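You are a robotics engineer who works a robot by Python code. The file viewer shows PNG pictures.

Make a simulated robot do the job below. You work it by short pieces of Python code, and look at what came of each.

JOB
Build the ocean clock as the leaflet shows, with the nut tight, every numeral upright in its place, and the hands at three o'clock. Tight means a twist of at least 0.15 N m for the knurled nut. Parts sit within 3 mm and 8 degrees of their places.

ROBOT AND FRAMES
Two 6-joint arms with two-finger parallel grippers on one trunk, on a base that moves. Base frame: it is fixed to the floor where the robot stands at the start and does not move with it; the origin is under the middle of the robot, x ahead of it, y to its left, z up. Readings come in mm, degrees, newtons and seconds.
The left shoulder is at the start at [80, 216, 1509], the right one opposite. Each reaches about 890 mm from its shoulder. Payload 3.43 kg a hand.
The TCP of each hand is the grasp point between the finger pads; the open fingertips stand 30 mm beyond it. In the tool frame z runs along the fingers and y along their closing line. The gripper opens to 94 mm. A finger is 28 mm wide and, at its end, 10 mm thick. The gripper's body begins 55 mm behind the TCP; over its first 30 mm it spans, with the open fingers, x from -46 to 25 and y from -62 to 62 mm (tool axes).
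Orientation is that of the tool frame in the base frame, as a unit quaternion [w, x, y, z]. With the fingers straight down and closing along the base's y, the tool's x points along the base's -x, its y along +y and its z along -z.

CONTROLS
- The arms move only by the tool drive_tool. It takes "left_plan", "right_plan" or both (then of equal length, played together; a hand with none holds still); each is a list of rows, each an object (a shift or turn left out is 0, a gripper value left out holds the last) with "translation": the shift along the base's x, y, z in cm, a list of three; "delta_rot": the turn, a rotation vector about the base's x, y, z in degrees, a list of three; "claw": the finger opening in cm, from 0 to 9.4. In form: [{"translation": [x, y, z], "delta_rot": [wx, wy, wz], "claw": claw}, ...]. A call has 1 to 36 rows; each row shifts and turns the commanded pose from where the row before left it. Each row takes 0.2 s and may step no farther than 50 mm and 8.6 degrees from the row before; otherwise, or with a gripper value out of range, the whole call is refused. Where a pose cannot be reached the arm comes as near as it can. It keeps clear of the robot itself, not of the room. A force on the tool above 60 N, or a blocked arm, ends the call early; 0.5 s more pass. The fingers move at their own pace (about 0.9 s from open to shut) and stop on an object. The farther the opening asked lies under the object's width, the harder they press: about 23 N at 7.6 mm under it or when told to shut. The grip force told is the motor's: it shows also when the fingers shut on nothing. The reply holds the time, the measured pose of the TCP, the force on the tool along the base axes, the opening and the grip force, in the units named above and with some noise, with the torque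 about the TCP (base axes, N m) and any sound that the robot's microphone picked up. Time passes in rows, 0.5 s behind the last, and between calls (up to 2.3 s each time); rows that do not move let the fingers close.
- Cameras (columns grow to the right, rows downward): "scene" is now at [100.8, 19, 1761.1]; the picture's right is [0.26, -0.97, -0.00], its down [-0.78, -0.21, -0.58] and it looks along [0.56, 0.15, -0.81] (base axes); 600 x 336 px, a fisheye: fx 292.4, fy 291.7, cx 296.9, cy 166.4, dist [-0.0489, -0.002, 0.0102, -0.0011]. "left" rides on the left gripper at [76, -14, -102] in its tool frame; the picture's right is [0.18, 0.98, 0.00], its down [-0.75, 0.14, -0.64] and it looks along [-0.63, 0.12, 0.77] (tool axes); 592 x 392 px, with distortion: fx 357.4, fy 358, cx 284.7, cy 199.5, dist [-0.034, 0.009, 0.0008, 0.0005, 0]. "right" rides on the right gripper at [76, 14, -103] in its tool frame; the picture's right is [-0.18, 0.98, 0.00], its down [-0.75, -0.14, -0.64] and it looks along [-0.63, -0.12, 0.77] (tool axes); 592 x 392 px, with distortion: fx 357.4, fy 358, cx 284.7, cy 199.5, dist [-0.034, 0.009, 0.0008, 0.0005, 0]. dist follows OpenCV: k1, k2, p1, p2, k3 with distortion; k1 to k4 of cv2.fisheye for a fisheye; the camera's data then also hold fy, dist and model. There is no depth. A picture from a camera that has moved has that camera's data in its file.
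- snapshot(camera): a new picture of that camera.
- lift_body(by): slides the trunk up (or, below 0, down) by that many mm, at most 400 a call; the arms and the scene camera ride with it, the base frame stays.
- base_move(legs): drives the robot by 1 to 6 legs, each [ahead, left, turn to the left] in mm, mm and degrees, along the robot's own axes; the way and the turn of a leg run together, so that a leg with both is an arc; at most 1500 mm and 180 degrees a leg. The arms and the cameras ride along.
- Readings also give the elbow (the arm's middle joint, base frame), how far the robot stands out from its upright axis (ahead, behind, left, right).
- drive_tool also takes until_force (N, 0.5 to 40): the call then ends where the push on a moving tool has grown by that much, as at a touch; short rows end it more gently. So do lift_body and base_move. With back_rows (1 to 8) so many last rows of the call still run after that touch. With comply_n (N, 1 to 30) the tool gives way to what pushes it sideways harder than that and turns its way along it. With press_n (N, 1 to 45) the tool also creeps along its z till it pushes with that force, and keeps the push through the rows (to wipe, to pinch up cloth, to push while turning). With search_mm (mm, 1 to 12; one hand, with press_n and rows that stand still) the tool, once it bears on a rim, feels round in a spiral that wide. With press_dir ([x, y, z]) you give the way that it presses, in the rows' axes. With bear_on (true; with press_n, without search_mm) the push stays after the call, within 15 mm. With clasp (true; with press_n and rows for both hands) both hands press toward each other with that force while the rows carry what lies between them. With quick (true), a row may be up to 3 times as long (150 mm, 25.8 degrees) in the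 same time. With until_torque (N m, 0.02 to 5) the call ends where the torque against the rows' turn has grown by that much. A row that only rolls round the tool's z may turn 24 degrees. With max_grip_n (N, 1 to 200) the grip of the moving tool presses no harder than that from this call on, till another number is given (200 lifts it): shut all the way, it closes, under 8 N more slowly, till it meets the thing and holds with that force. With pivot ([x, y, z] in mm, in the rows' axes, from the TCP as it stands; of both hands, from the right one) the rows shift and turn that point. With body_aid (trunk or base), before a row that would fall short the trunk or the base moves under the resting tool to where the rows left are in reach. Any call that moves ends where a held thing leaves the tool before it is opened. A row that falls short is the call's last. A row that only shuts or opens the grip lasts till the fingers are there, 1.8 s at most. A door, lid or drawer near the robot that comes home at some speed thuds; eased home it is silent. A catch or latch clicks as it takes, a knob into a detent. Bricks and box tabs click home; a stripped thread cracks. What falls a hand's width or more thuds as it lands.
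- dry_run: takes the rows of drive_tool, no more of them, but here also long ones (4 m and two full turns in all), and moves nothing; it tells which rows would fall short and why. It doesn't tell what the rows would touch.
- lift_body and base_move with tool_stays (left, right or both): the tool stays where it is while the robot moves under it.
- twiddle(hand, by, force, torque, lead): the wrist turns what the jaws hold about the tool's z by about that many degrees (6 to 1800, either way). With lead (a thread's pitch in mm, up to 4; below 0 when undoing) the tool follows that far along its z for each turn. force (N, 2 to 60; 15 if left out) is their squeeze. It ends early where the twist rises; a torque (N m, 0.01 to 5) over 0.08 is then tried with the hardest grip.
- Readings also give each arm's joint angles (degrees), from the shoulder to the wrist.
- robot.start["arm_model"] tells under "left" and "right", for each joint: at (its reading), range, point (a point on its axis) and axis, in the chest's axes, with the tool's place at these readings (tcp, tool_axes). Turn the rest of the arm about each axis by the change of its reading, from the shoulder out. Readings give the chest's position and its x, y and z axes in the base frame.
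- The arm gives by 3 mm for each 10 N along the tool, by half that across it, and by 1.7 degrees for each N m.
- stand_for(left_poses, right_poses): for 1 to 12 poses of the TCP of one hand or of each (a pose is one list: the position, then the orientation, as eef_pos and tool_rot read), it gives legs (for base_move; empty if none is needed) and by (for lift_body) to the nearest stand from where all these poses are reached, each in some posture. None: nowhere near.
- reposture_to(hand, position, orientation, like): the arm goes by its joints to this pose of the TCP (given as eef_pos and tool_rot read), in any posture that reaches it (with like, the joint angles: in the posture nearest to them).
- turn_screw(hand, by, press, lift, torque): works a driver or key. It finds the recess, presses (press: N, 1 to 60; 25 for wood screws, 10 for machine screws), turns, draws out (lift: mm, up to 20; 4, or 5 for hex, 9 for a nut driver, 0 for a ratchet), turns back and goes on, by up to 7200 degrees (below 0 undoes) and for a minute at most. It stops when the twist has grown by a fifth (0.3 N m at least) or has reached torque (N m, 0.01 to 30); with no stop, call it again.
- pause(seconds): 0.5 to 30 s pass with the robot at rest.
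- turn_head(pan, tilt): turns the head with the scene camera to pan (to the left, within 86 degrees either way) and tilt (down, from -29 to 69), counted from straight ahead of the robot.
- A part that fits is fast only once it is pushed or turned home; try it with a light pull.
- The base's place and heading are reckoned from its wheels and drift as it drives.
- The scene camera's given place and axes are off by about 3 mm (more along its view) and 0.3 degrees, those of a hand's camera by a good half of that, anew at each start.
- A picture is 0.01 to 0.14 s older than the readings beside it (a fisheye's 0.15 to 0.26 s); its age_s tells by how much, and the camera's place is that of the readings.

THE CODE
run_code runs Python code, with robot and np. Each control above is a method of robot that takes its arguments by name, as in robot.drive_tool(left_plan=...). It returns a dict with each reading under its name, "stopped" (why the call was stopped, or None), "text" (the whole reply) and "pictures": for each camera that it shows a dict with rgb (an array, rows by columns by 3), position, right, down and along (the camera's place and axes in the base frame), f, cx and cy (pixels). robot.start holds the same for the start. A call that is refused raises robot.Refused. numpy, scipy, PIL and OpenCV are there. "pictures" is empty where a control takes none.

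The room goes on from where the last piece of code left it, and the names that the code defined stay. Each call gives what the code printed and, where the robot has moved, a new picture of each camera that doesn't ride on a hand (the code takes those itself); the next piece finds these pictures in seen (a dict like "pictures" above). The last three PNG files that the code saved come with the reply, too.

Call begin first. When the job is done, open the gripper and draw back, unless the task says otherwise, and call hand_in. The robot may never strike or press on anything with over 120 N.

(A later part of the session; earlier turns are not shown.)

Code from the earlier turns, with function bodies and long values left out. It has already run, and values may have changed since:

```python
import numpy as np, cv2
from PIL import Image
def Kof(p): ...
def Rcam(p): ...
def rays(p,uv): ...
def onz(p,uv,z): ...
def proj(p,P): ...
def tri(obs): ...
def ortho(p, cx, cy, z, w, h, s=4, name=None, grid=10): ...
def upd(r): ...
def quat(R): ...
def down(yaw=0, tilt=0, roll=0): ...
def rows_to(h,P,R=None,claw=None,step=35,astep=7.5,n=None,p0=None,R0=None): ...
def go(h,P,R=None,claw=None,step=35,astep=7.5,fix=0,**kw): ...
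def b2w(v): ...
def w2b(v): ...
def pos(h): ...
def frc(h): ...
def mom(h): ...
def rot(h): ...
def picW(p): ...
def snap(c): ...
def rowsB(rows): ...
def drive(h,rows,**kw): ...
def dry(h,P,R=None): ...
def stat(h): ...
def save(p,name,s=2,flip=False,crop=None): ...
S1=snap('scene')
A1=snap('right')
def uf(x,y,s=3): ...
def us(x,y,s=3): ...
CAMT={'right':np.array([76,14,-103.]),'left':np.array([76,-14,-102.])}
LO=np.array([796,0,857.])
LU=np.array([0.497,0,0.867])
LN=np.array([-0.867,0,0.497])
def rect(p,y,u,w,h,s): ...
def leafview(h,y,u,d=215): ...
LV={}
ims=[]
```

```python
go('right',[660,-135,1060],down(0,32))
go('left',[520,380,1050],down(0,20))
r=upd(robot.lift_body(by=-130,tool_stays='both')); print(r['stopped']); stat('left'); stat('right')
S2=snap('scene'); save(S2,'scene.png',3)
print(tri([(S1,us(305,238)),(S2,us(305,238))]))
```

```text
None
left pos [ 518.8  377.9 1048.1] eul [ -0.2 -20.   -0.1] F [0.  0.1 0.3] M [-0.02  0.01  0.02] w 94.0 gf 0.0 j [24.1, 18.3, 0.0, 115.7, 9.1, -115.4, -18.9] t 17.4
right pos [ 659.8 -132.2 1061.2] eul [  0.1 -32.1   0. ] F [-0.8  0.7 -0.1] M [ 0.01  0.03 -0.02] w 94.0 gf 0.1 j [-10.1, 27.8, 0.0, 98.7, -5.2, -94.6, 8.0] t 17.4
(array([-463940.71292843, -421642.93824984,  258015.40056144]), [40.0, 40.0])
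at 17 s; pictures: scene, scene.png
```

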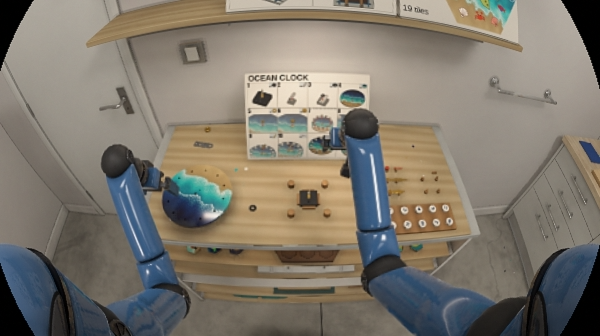

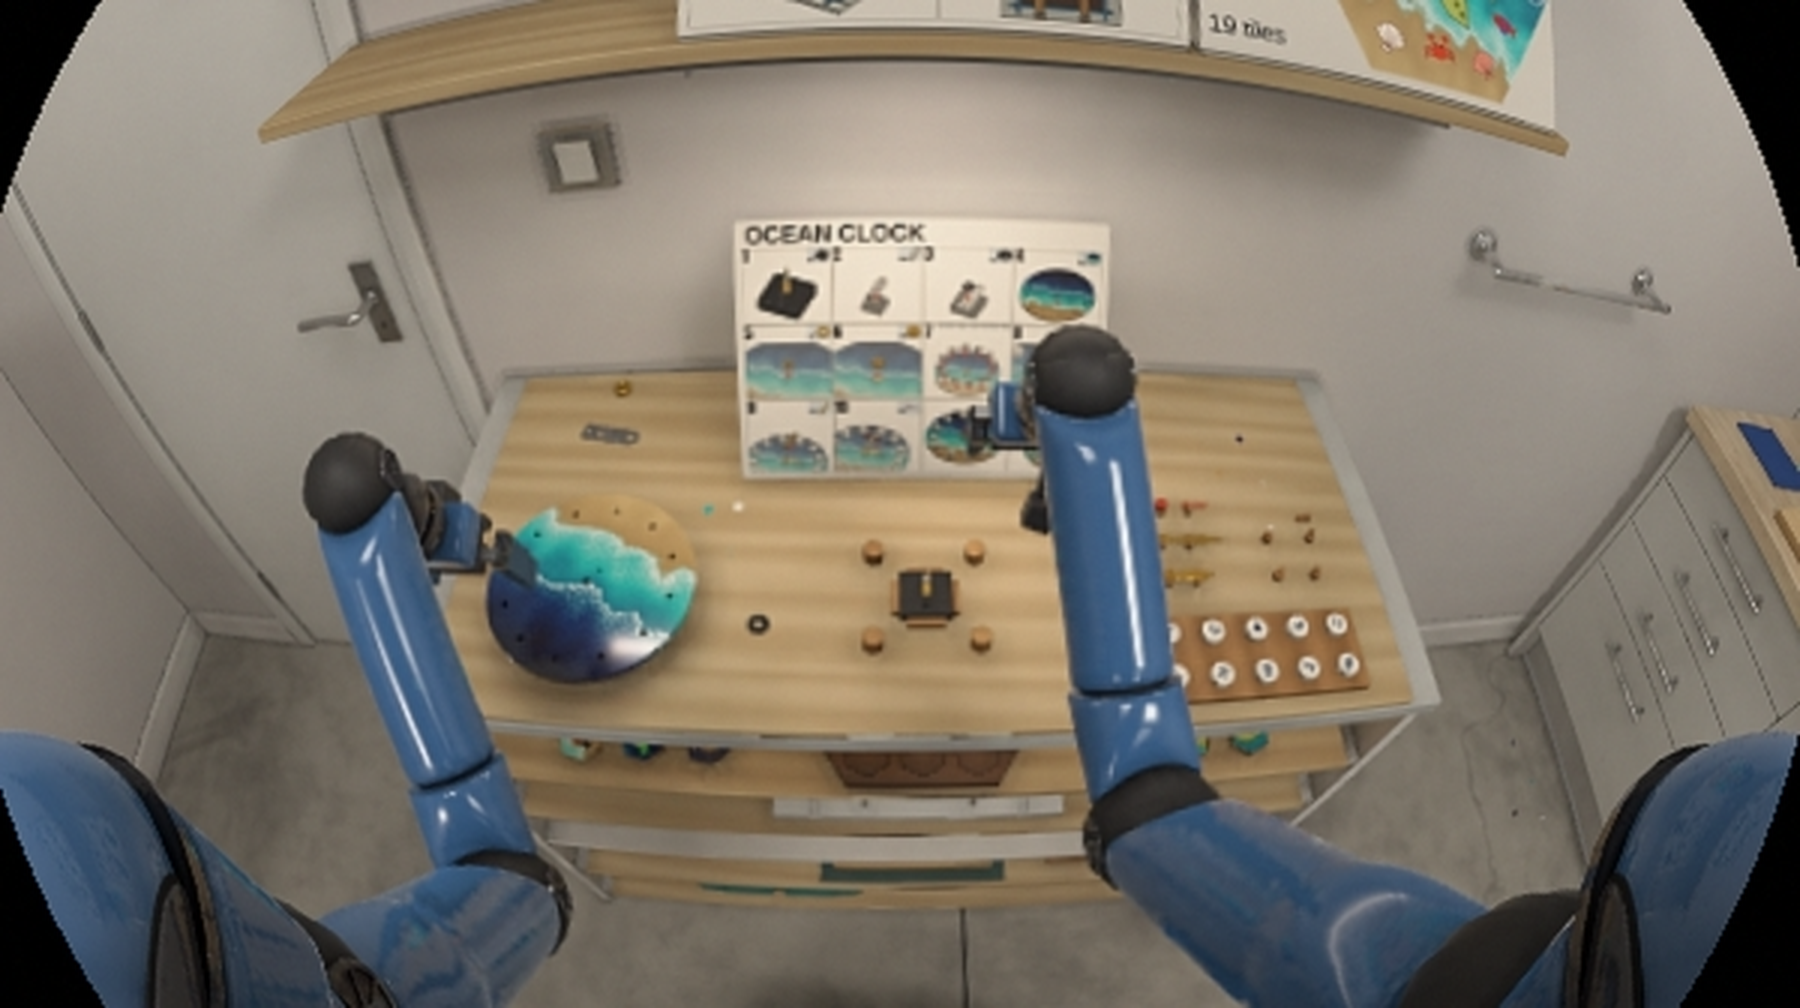

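```python
print(tri([(S1,us(301,238)),(S2,us(260,137))]))
print(tri([(S1,us(1528,246)),(S2,us(1567,150))]))
print(tri([(S1,us(772,681)),(S2,us(758,624))]))
ims={}
for u,ys in ((133,(-192,-90,12,114)),(42,(114,12,-90,-192))):
    for y in ys:
        p=leafview('right',y,u,d=220); LV[(y,u)]=p
        ims[(y,u)]=rect(p,y,u,110,100,7)
stat('right')
for u,n in((133,'a.png'),(42,'b.png')):
    Image.fromarray(np.vstack([np.hstack([ims[(114,u)],ims[(12,u)]]),np.hstack([ims[(-90,u)],ims[(-192,u)]])])).save(n)
```

```text
(array([ 781.75242214,  619.26475829, 1395.06645409]), [1.04, 1.04])
(array([ 789.73294674, -704.29149851, 1391.64978483]), [0.29, 0.29])
(array([599.24551832, 141.21112315, 847.73776706]), [0.13, 0.13])
  ! right hand out of reach, approached as far as the arm can: row 2 (row 2: the arm is stretched; short by 26.0 mm and 0.0 degrees)
  ! right hand out of reach, approached as far as the arm can: row 2 (row 2: the arm is stretched; short by 18.0 mm and 0.0 degrees)
right pos [ 745.  -184.5  957. ] eul [ -0.1 -32.2   0.7] F [ 0.8 -0.3 -0.6] M [-0.02 -0.02  0.02] w 94.0 gf 0.0 j [-3.2, 35.0, 0.0, 66.3, -1.1, -69.1, 3.1] t 26.8
at 27 s; pictures: scene, a.png, b.png
```

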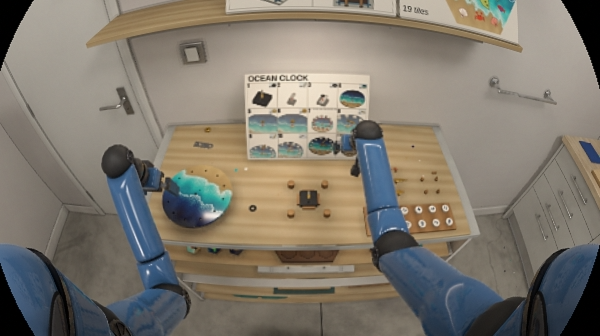

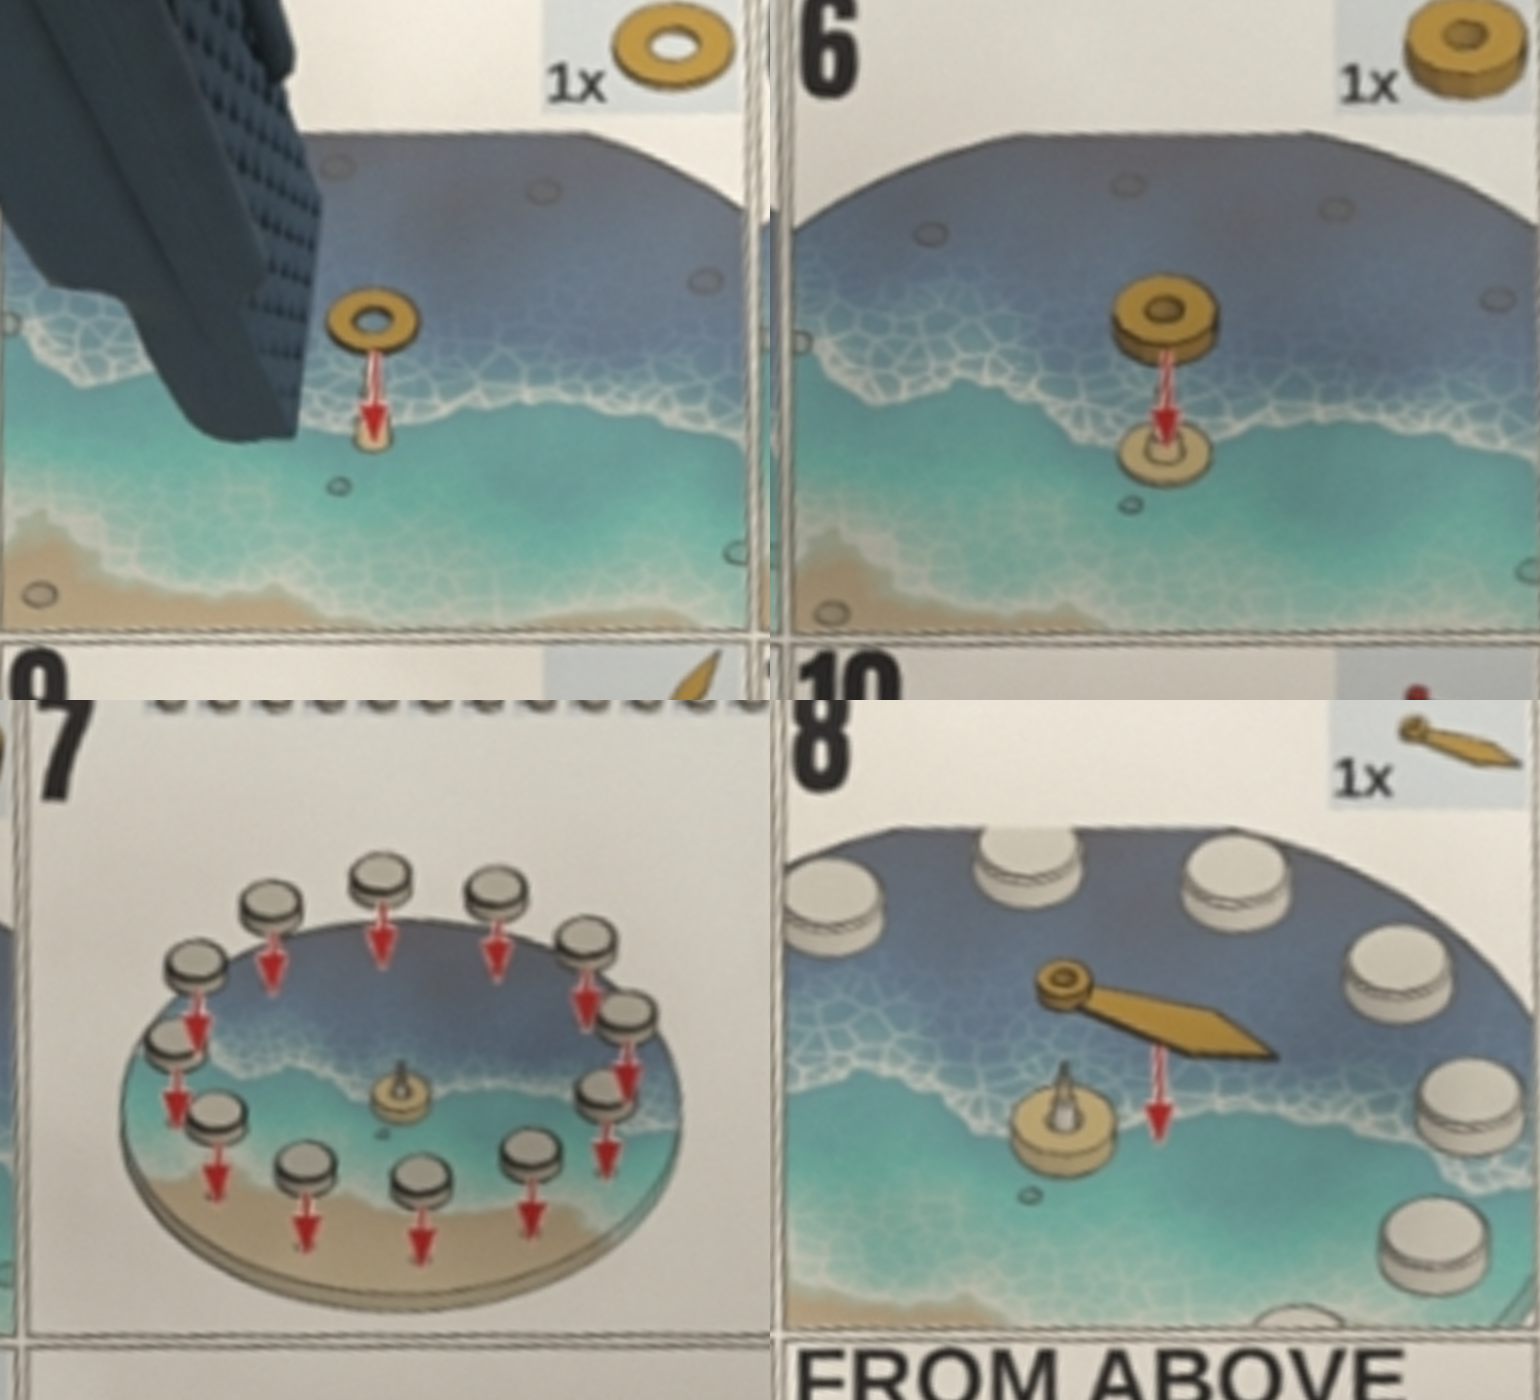

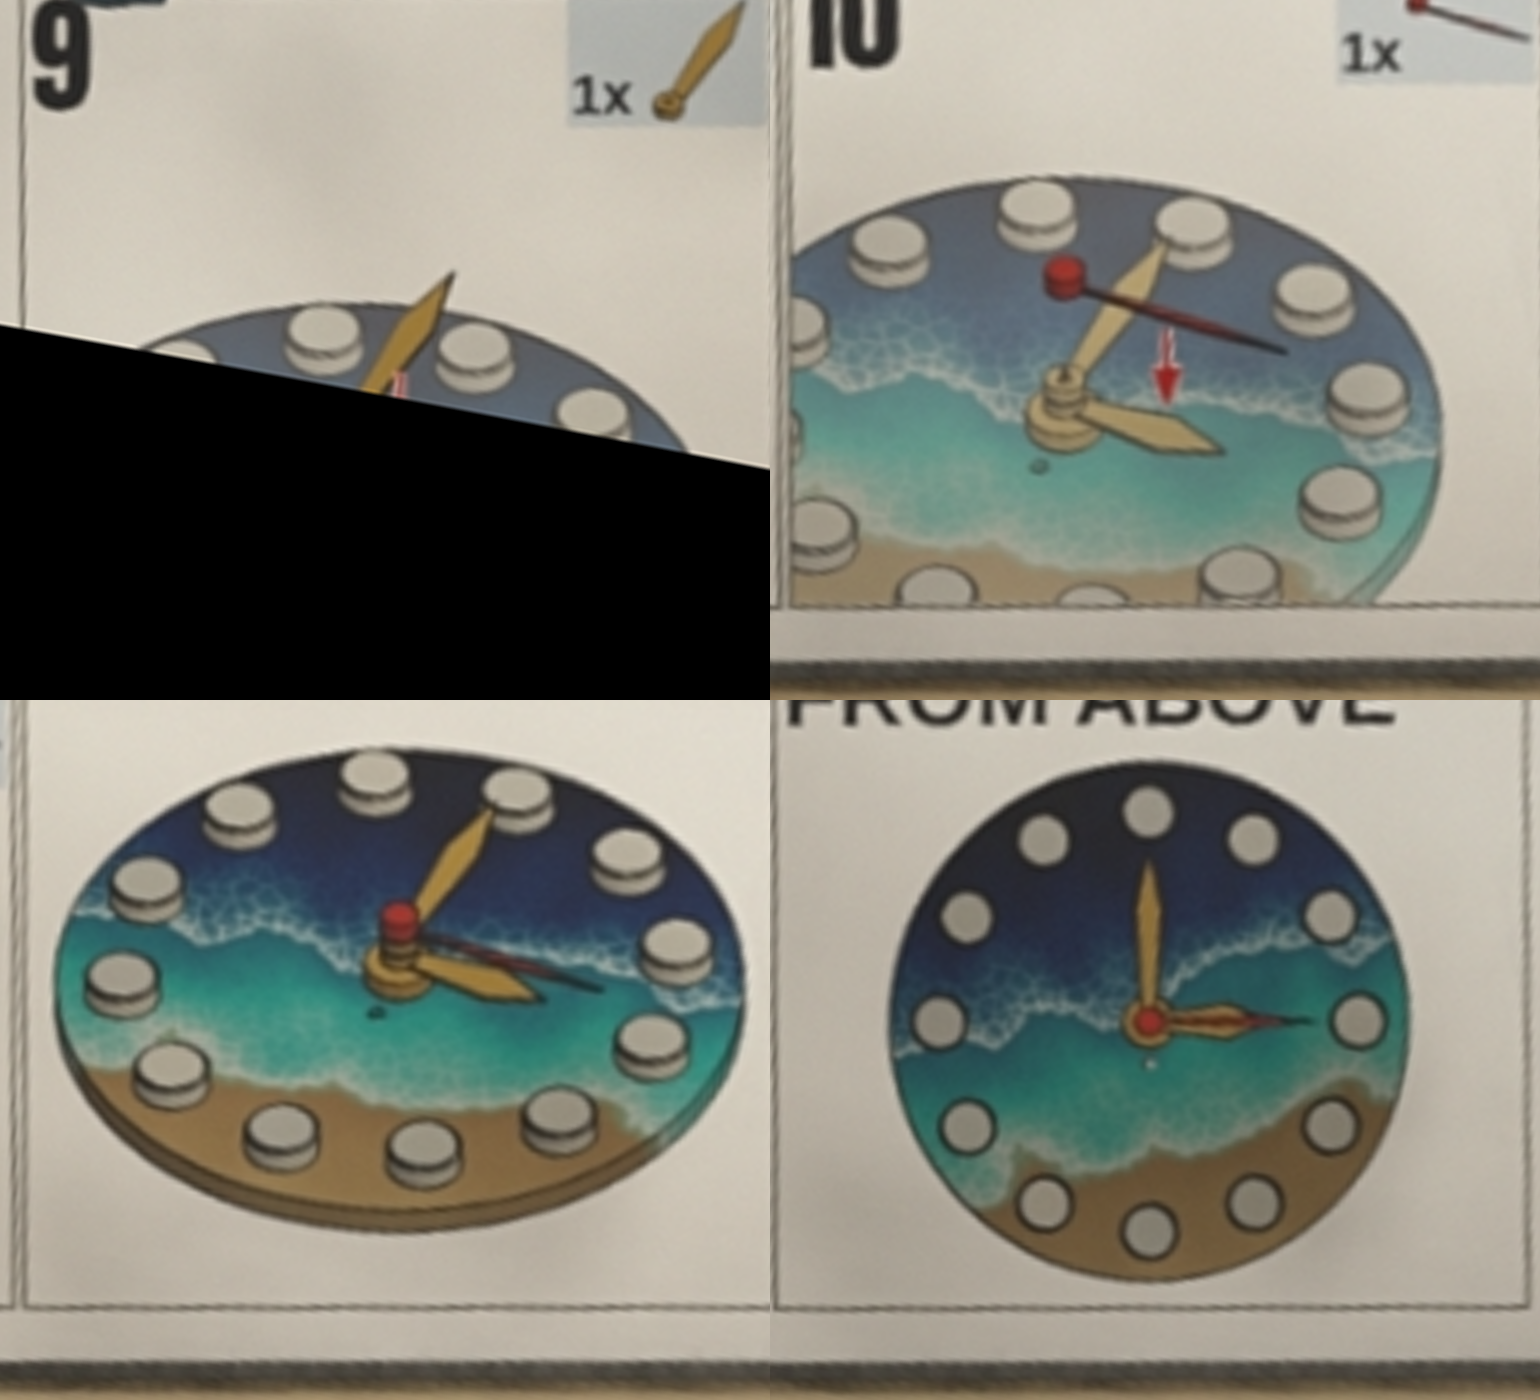

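```python
go('right',[680,-300,1000],down(0,10)); stat('right')
B1=snap('right'); save(B1,'a.png',3,flip=True)
go('right',[680,-450,1000],down(0,10)); stat('right')
B2=snap('right'); save(B2,'b.png',3,flip=True)
go('right',[610,-40,990],down(0,0)); stat('right')
B3=snap('right'); save(B3,'c.png',3,flip=True)
```

```text
right pos [ 679.1 -300.  1001.7] eul [ -0.3 -10.2  -0.2] F [-0.1 -1.4  0.5] M [-0.01  0.   -0.04] w 94.0 gf 0.1 j [8.2, 39.5, 0.0, 71.5, 1.2, -100.7, -7.7] t 28.1
right pos [ 679.5 -449.3  998.5] eul [  0.1 -10.   -0.3] F [-0.9 -0.5 -0.1] M [0.02 0.   0.01] w 94.0 gf 0.1 j [22.3, 47.7, 0.0, 55.5, 3.7, -93.9, -22.1] t 29.7
right pos [611.7 -38.1 989.6] eul [0.1 0.2 0.2] F [ 0.6 -0.4  0.2] M [ 0.01 -0.01 -0.02] w 94.0 gf 0.0 j [-18.5, 37.7, 0.0, 73.4, 0.2, -111.0, 18.3] t 32.6
at 33 s; pictures: scene, a.png, b.png, c.png
```

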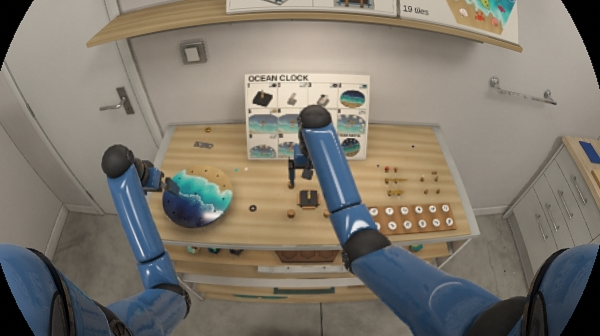

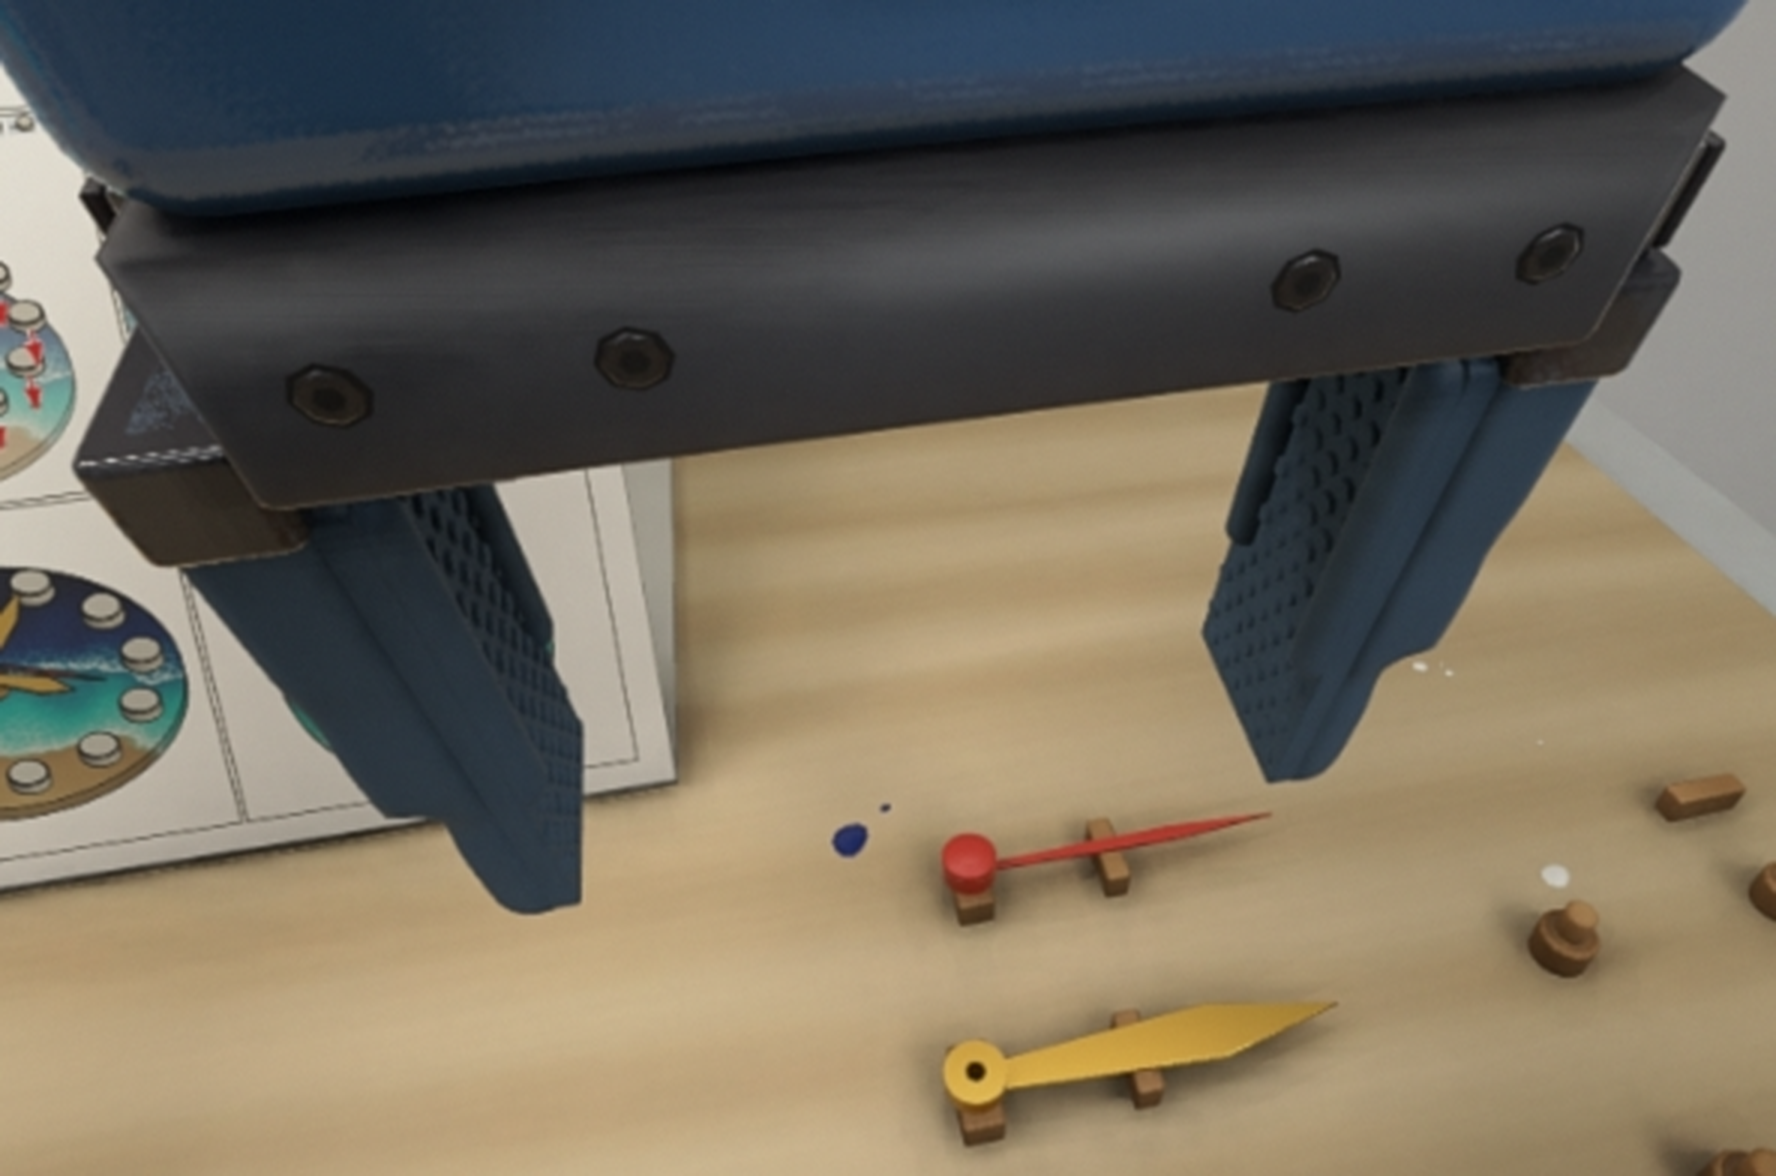

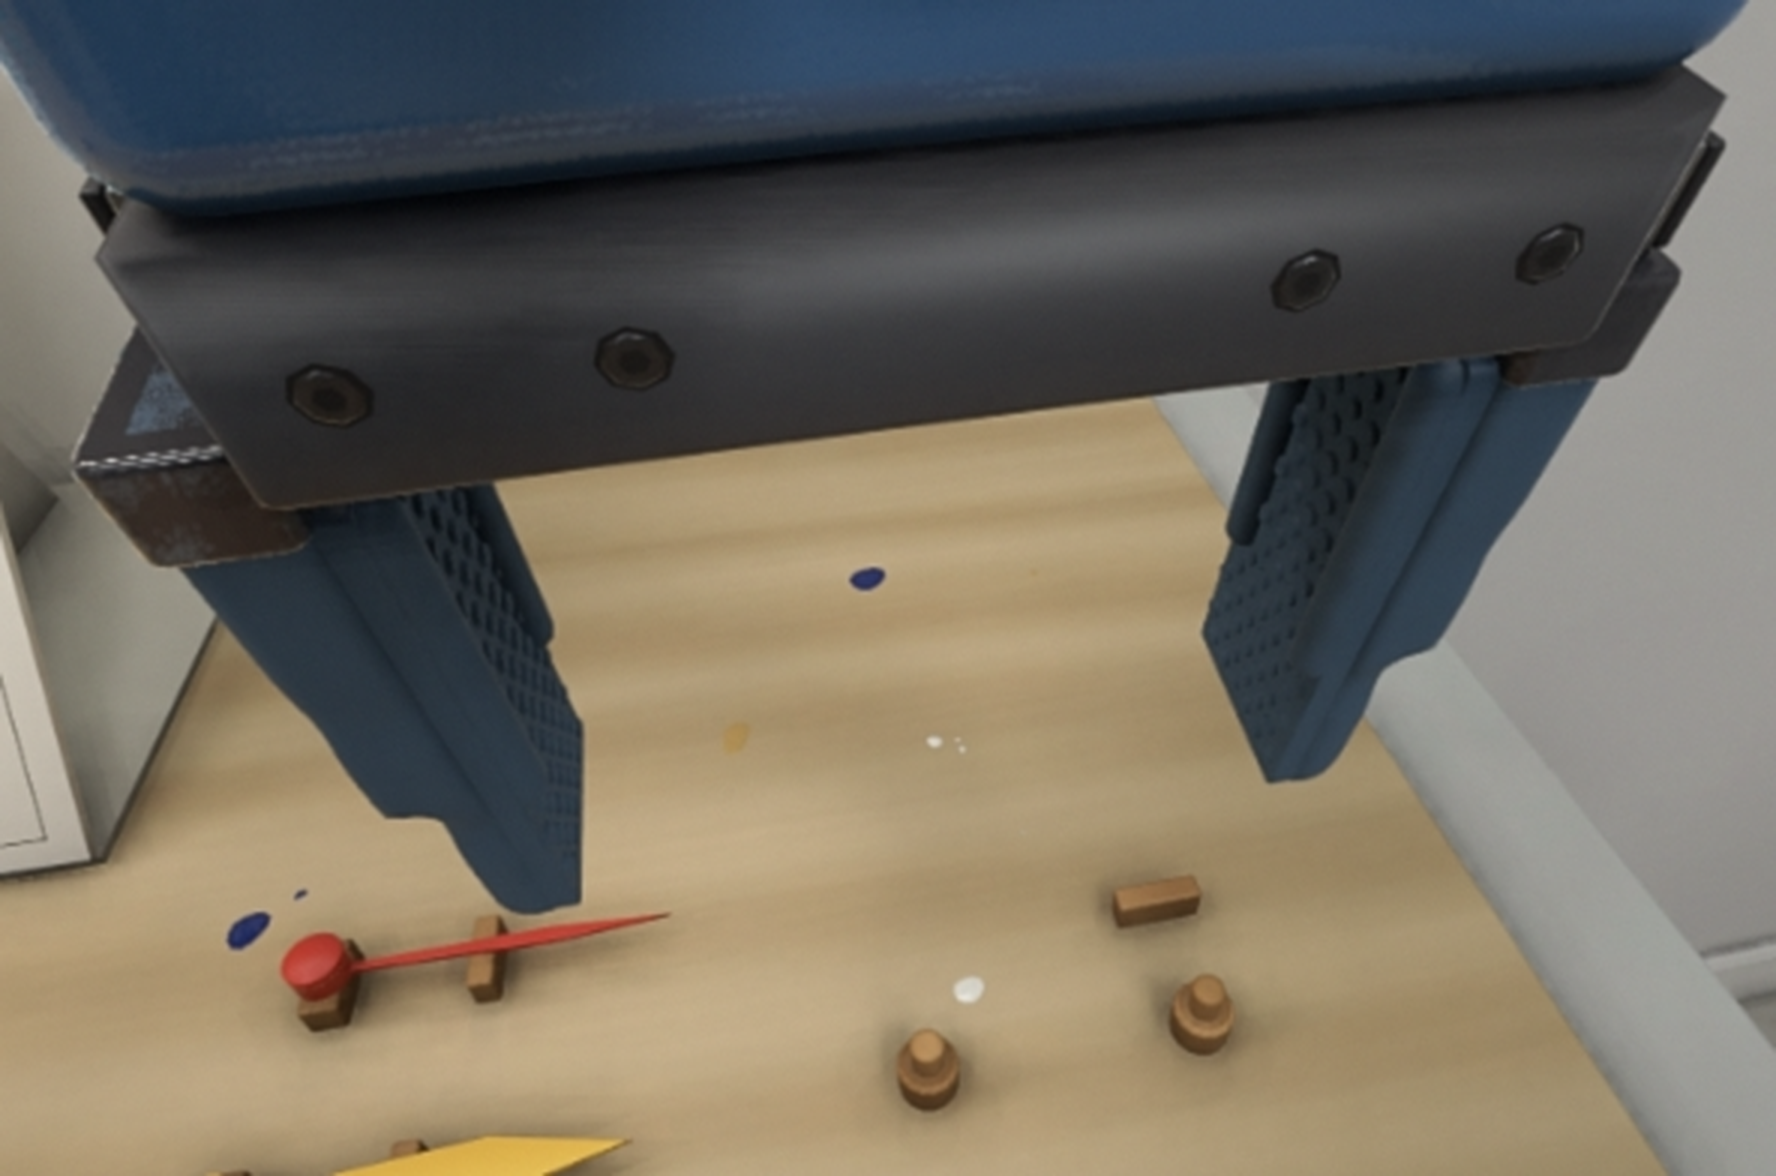

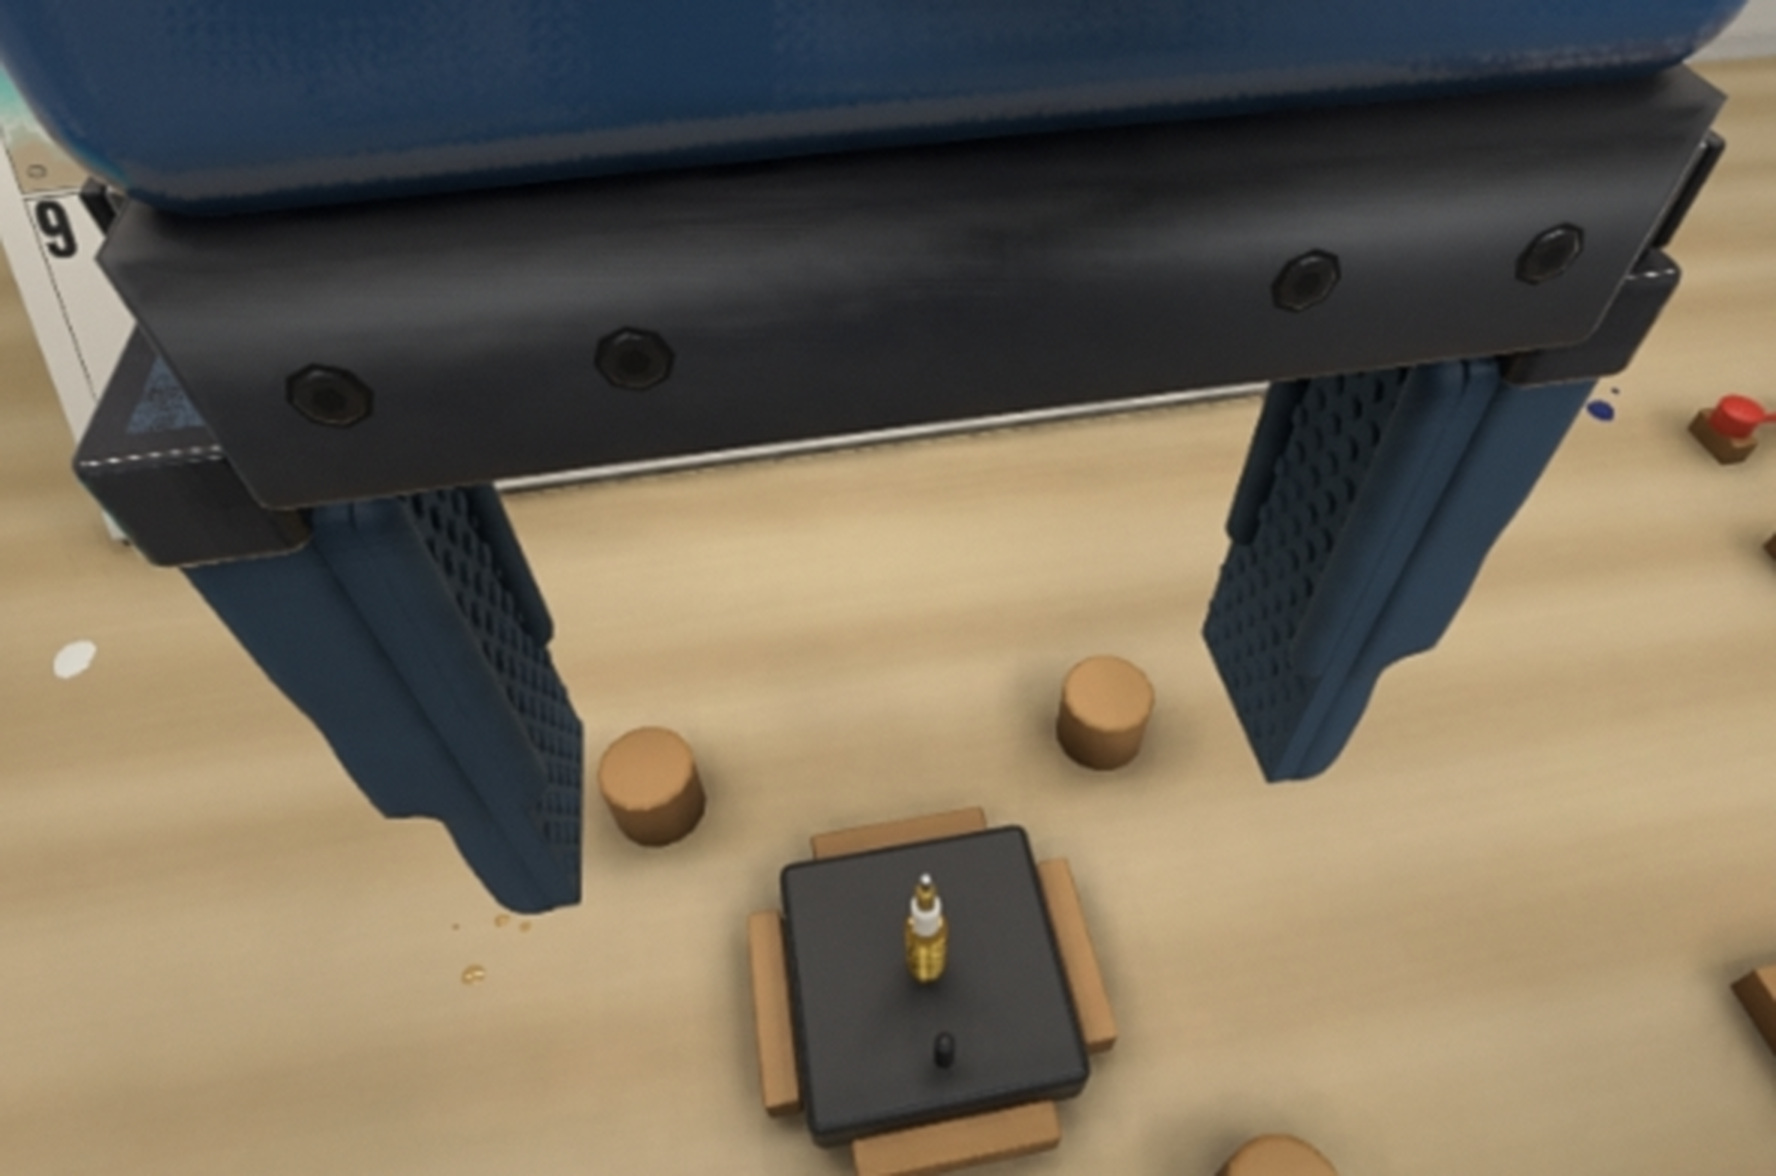

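```python
go('right',[640,-300,1000],down(0,10))
go('left',[760,330,1020],down(0,25)); stat('left')
C1=snap('left'); save(C1,'a.png',3,flip=True)
go('left',[780,114,1060],down(0,35)); stat('left')
C2=snap('left'); save(C2,'b.png',3,flip=True)
go('left',[600,330,1020],down(0,12)); stat('left')
C3=snap('left'); save(C3,'c.png',3,flip=True)
```

```text
left pos [ 758.   330.7 1020.2] eul [  0.2 -24.8  -0.2] F [0.4 0.5 0.4] M [-0.03 -0.01  0.02] w 94.0 gf 0.0 j [11.2, 46.0, 0.0, 59.9, 4.7, -81.4, -10.6] t 37.5
left pos [ 783.2  112.8 1061.4] eul [ -0.4 -35.4   0.5] F [-0.9  0.2  0.6] M [0.   0.01 0.  ] w 94.0 gf 0.0 j [-10.0, 45.0, 0.0, 65.9, -6.3, -76.0, 9.5] t 39.5
left pos [ 599.6  330.2 1016.8] eul [  0.3 -11.9  -0.1] F [-0.7  0.8  0.3] M [ 0.    0.01 -0.01] w 94.0 gf 0.0 j [13.7, 28.1, 0.0, 94.6, 3.0, -111.0, -11.9] t 41.8
at 42 s; pictures: scene, a.png, b.png, c.png
```

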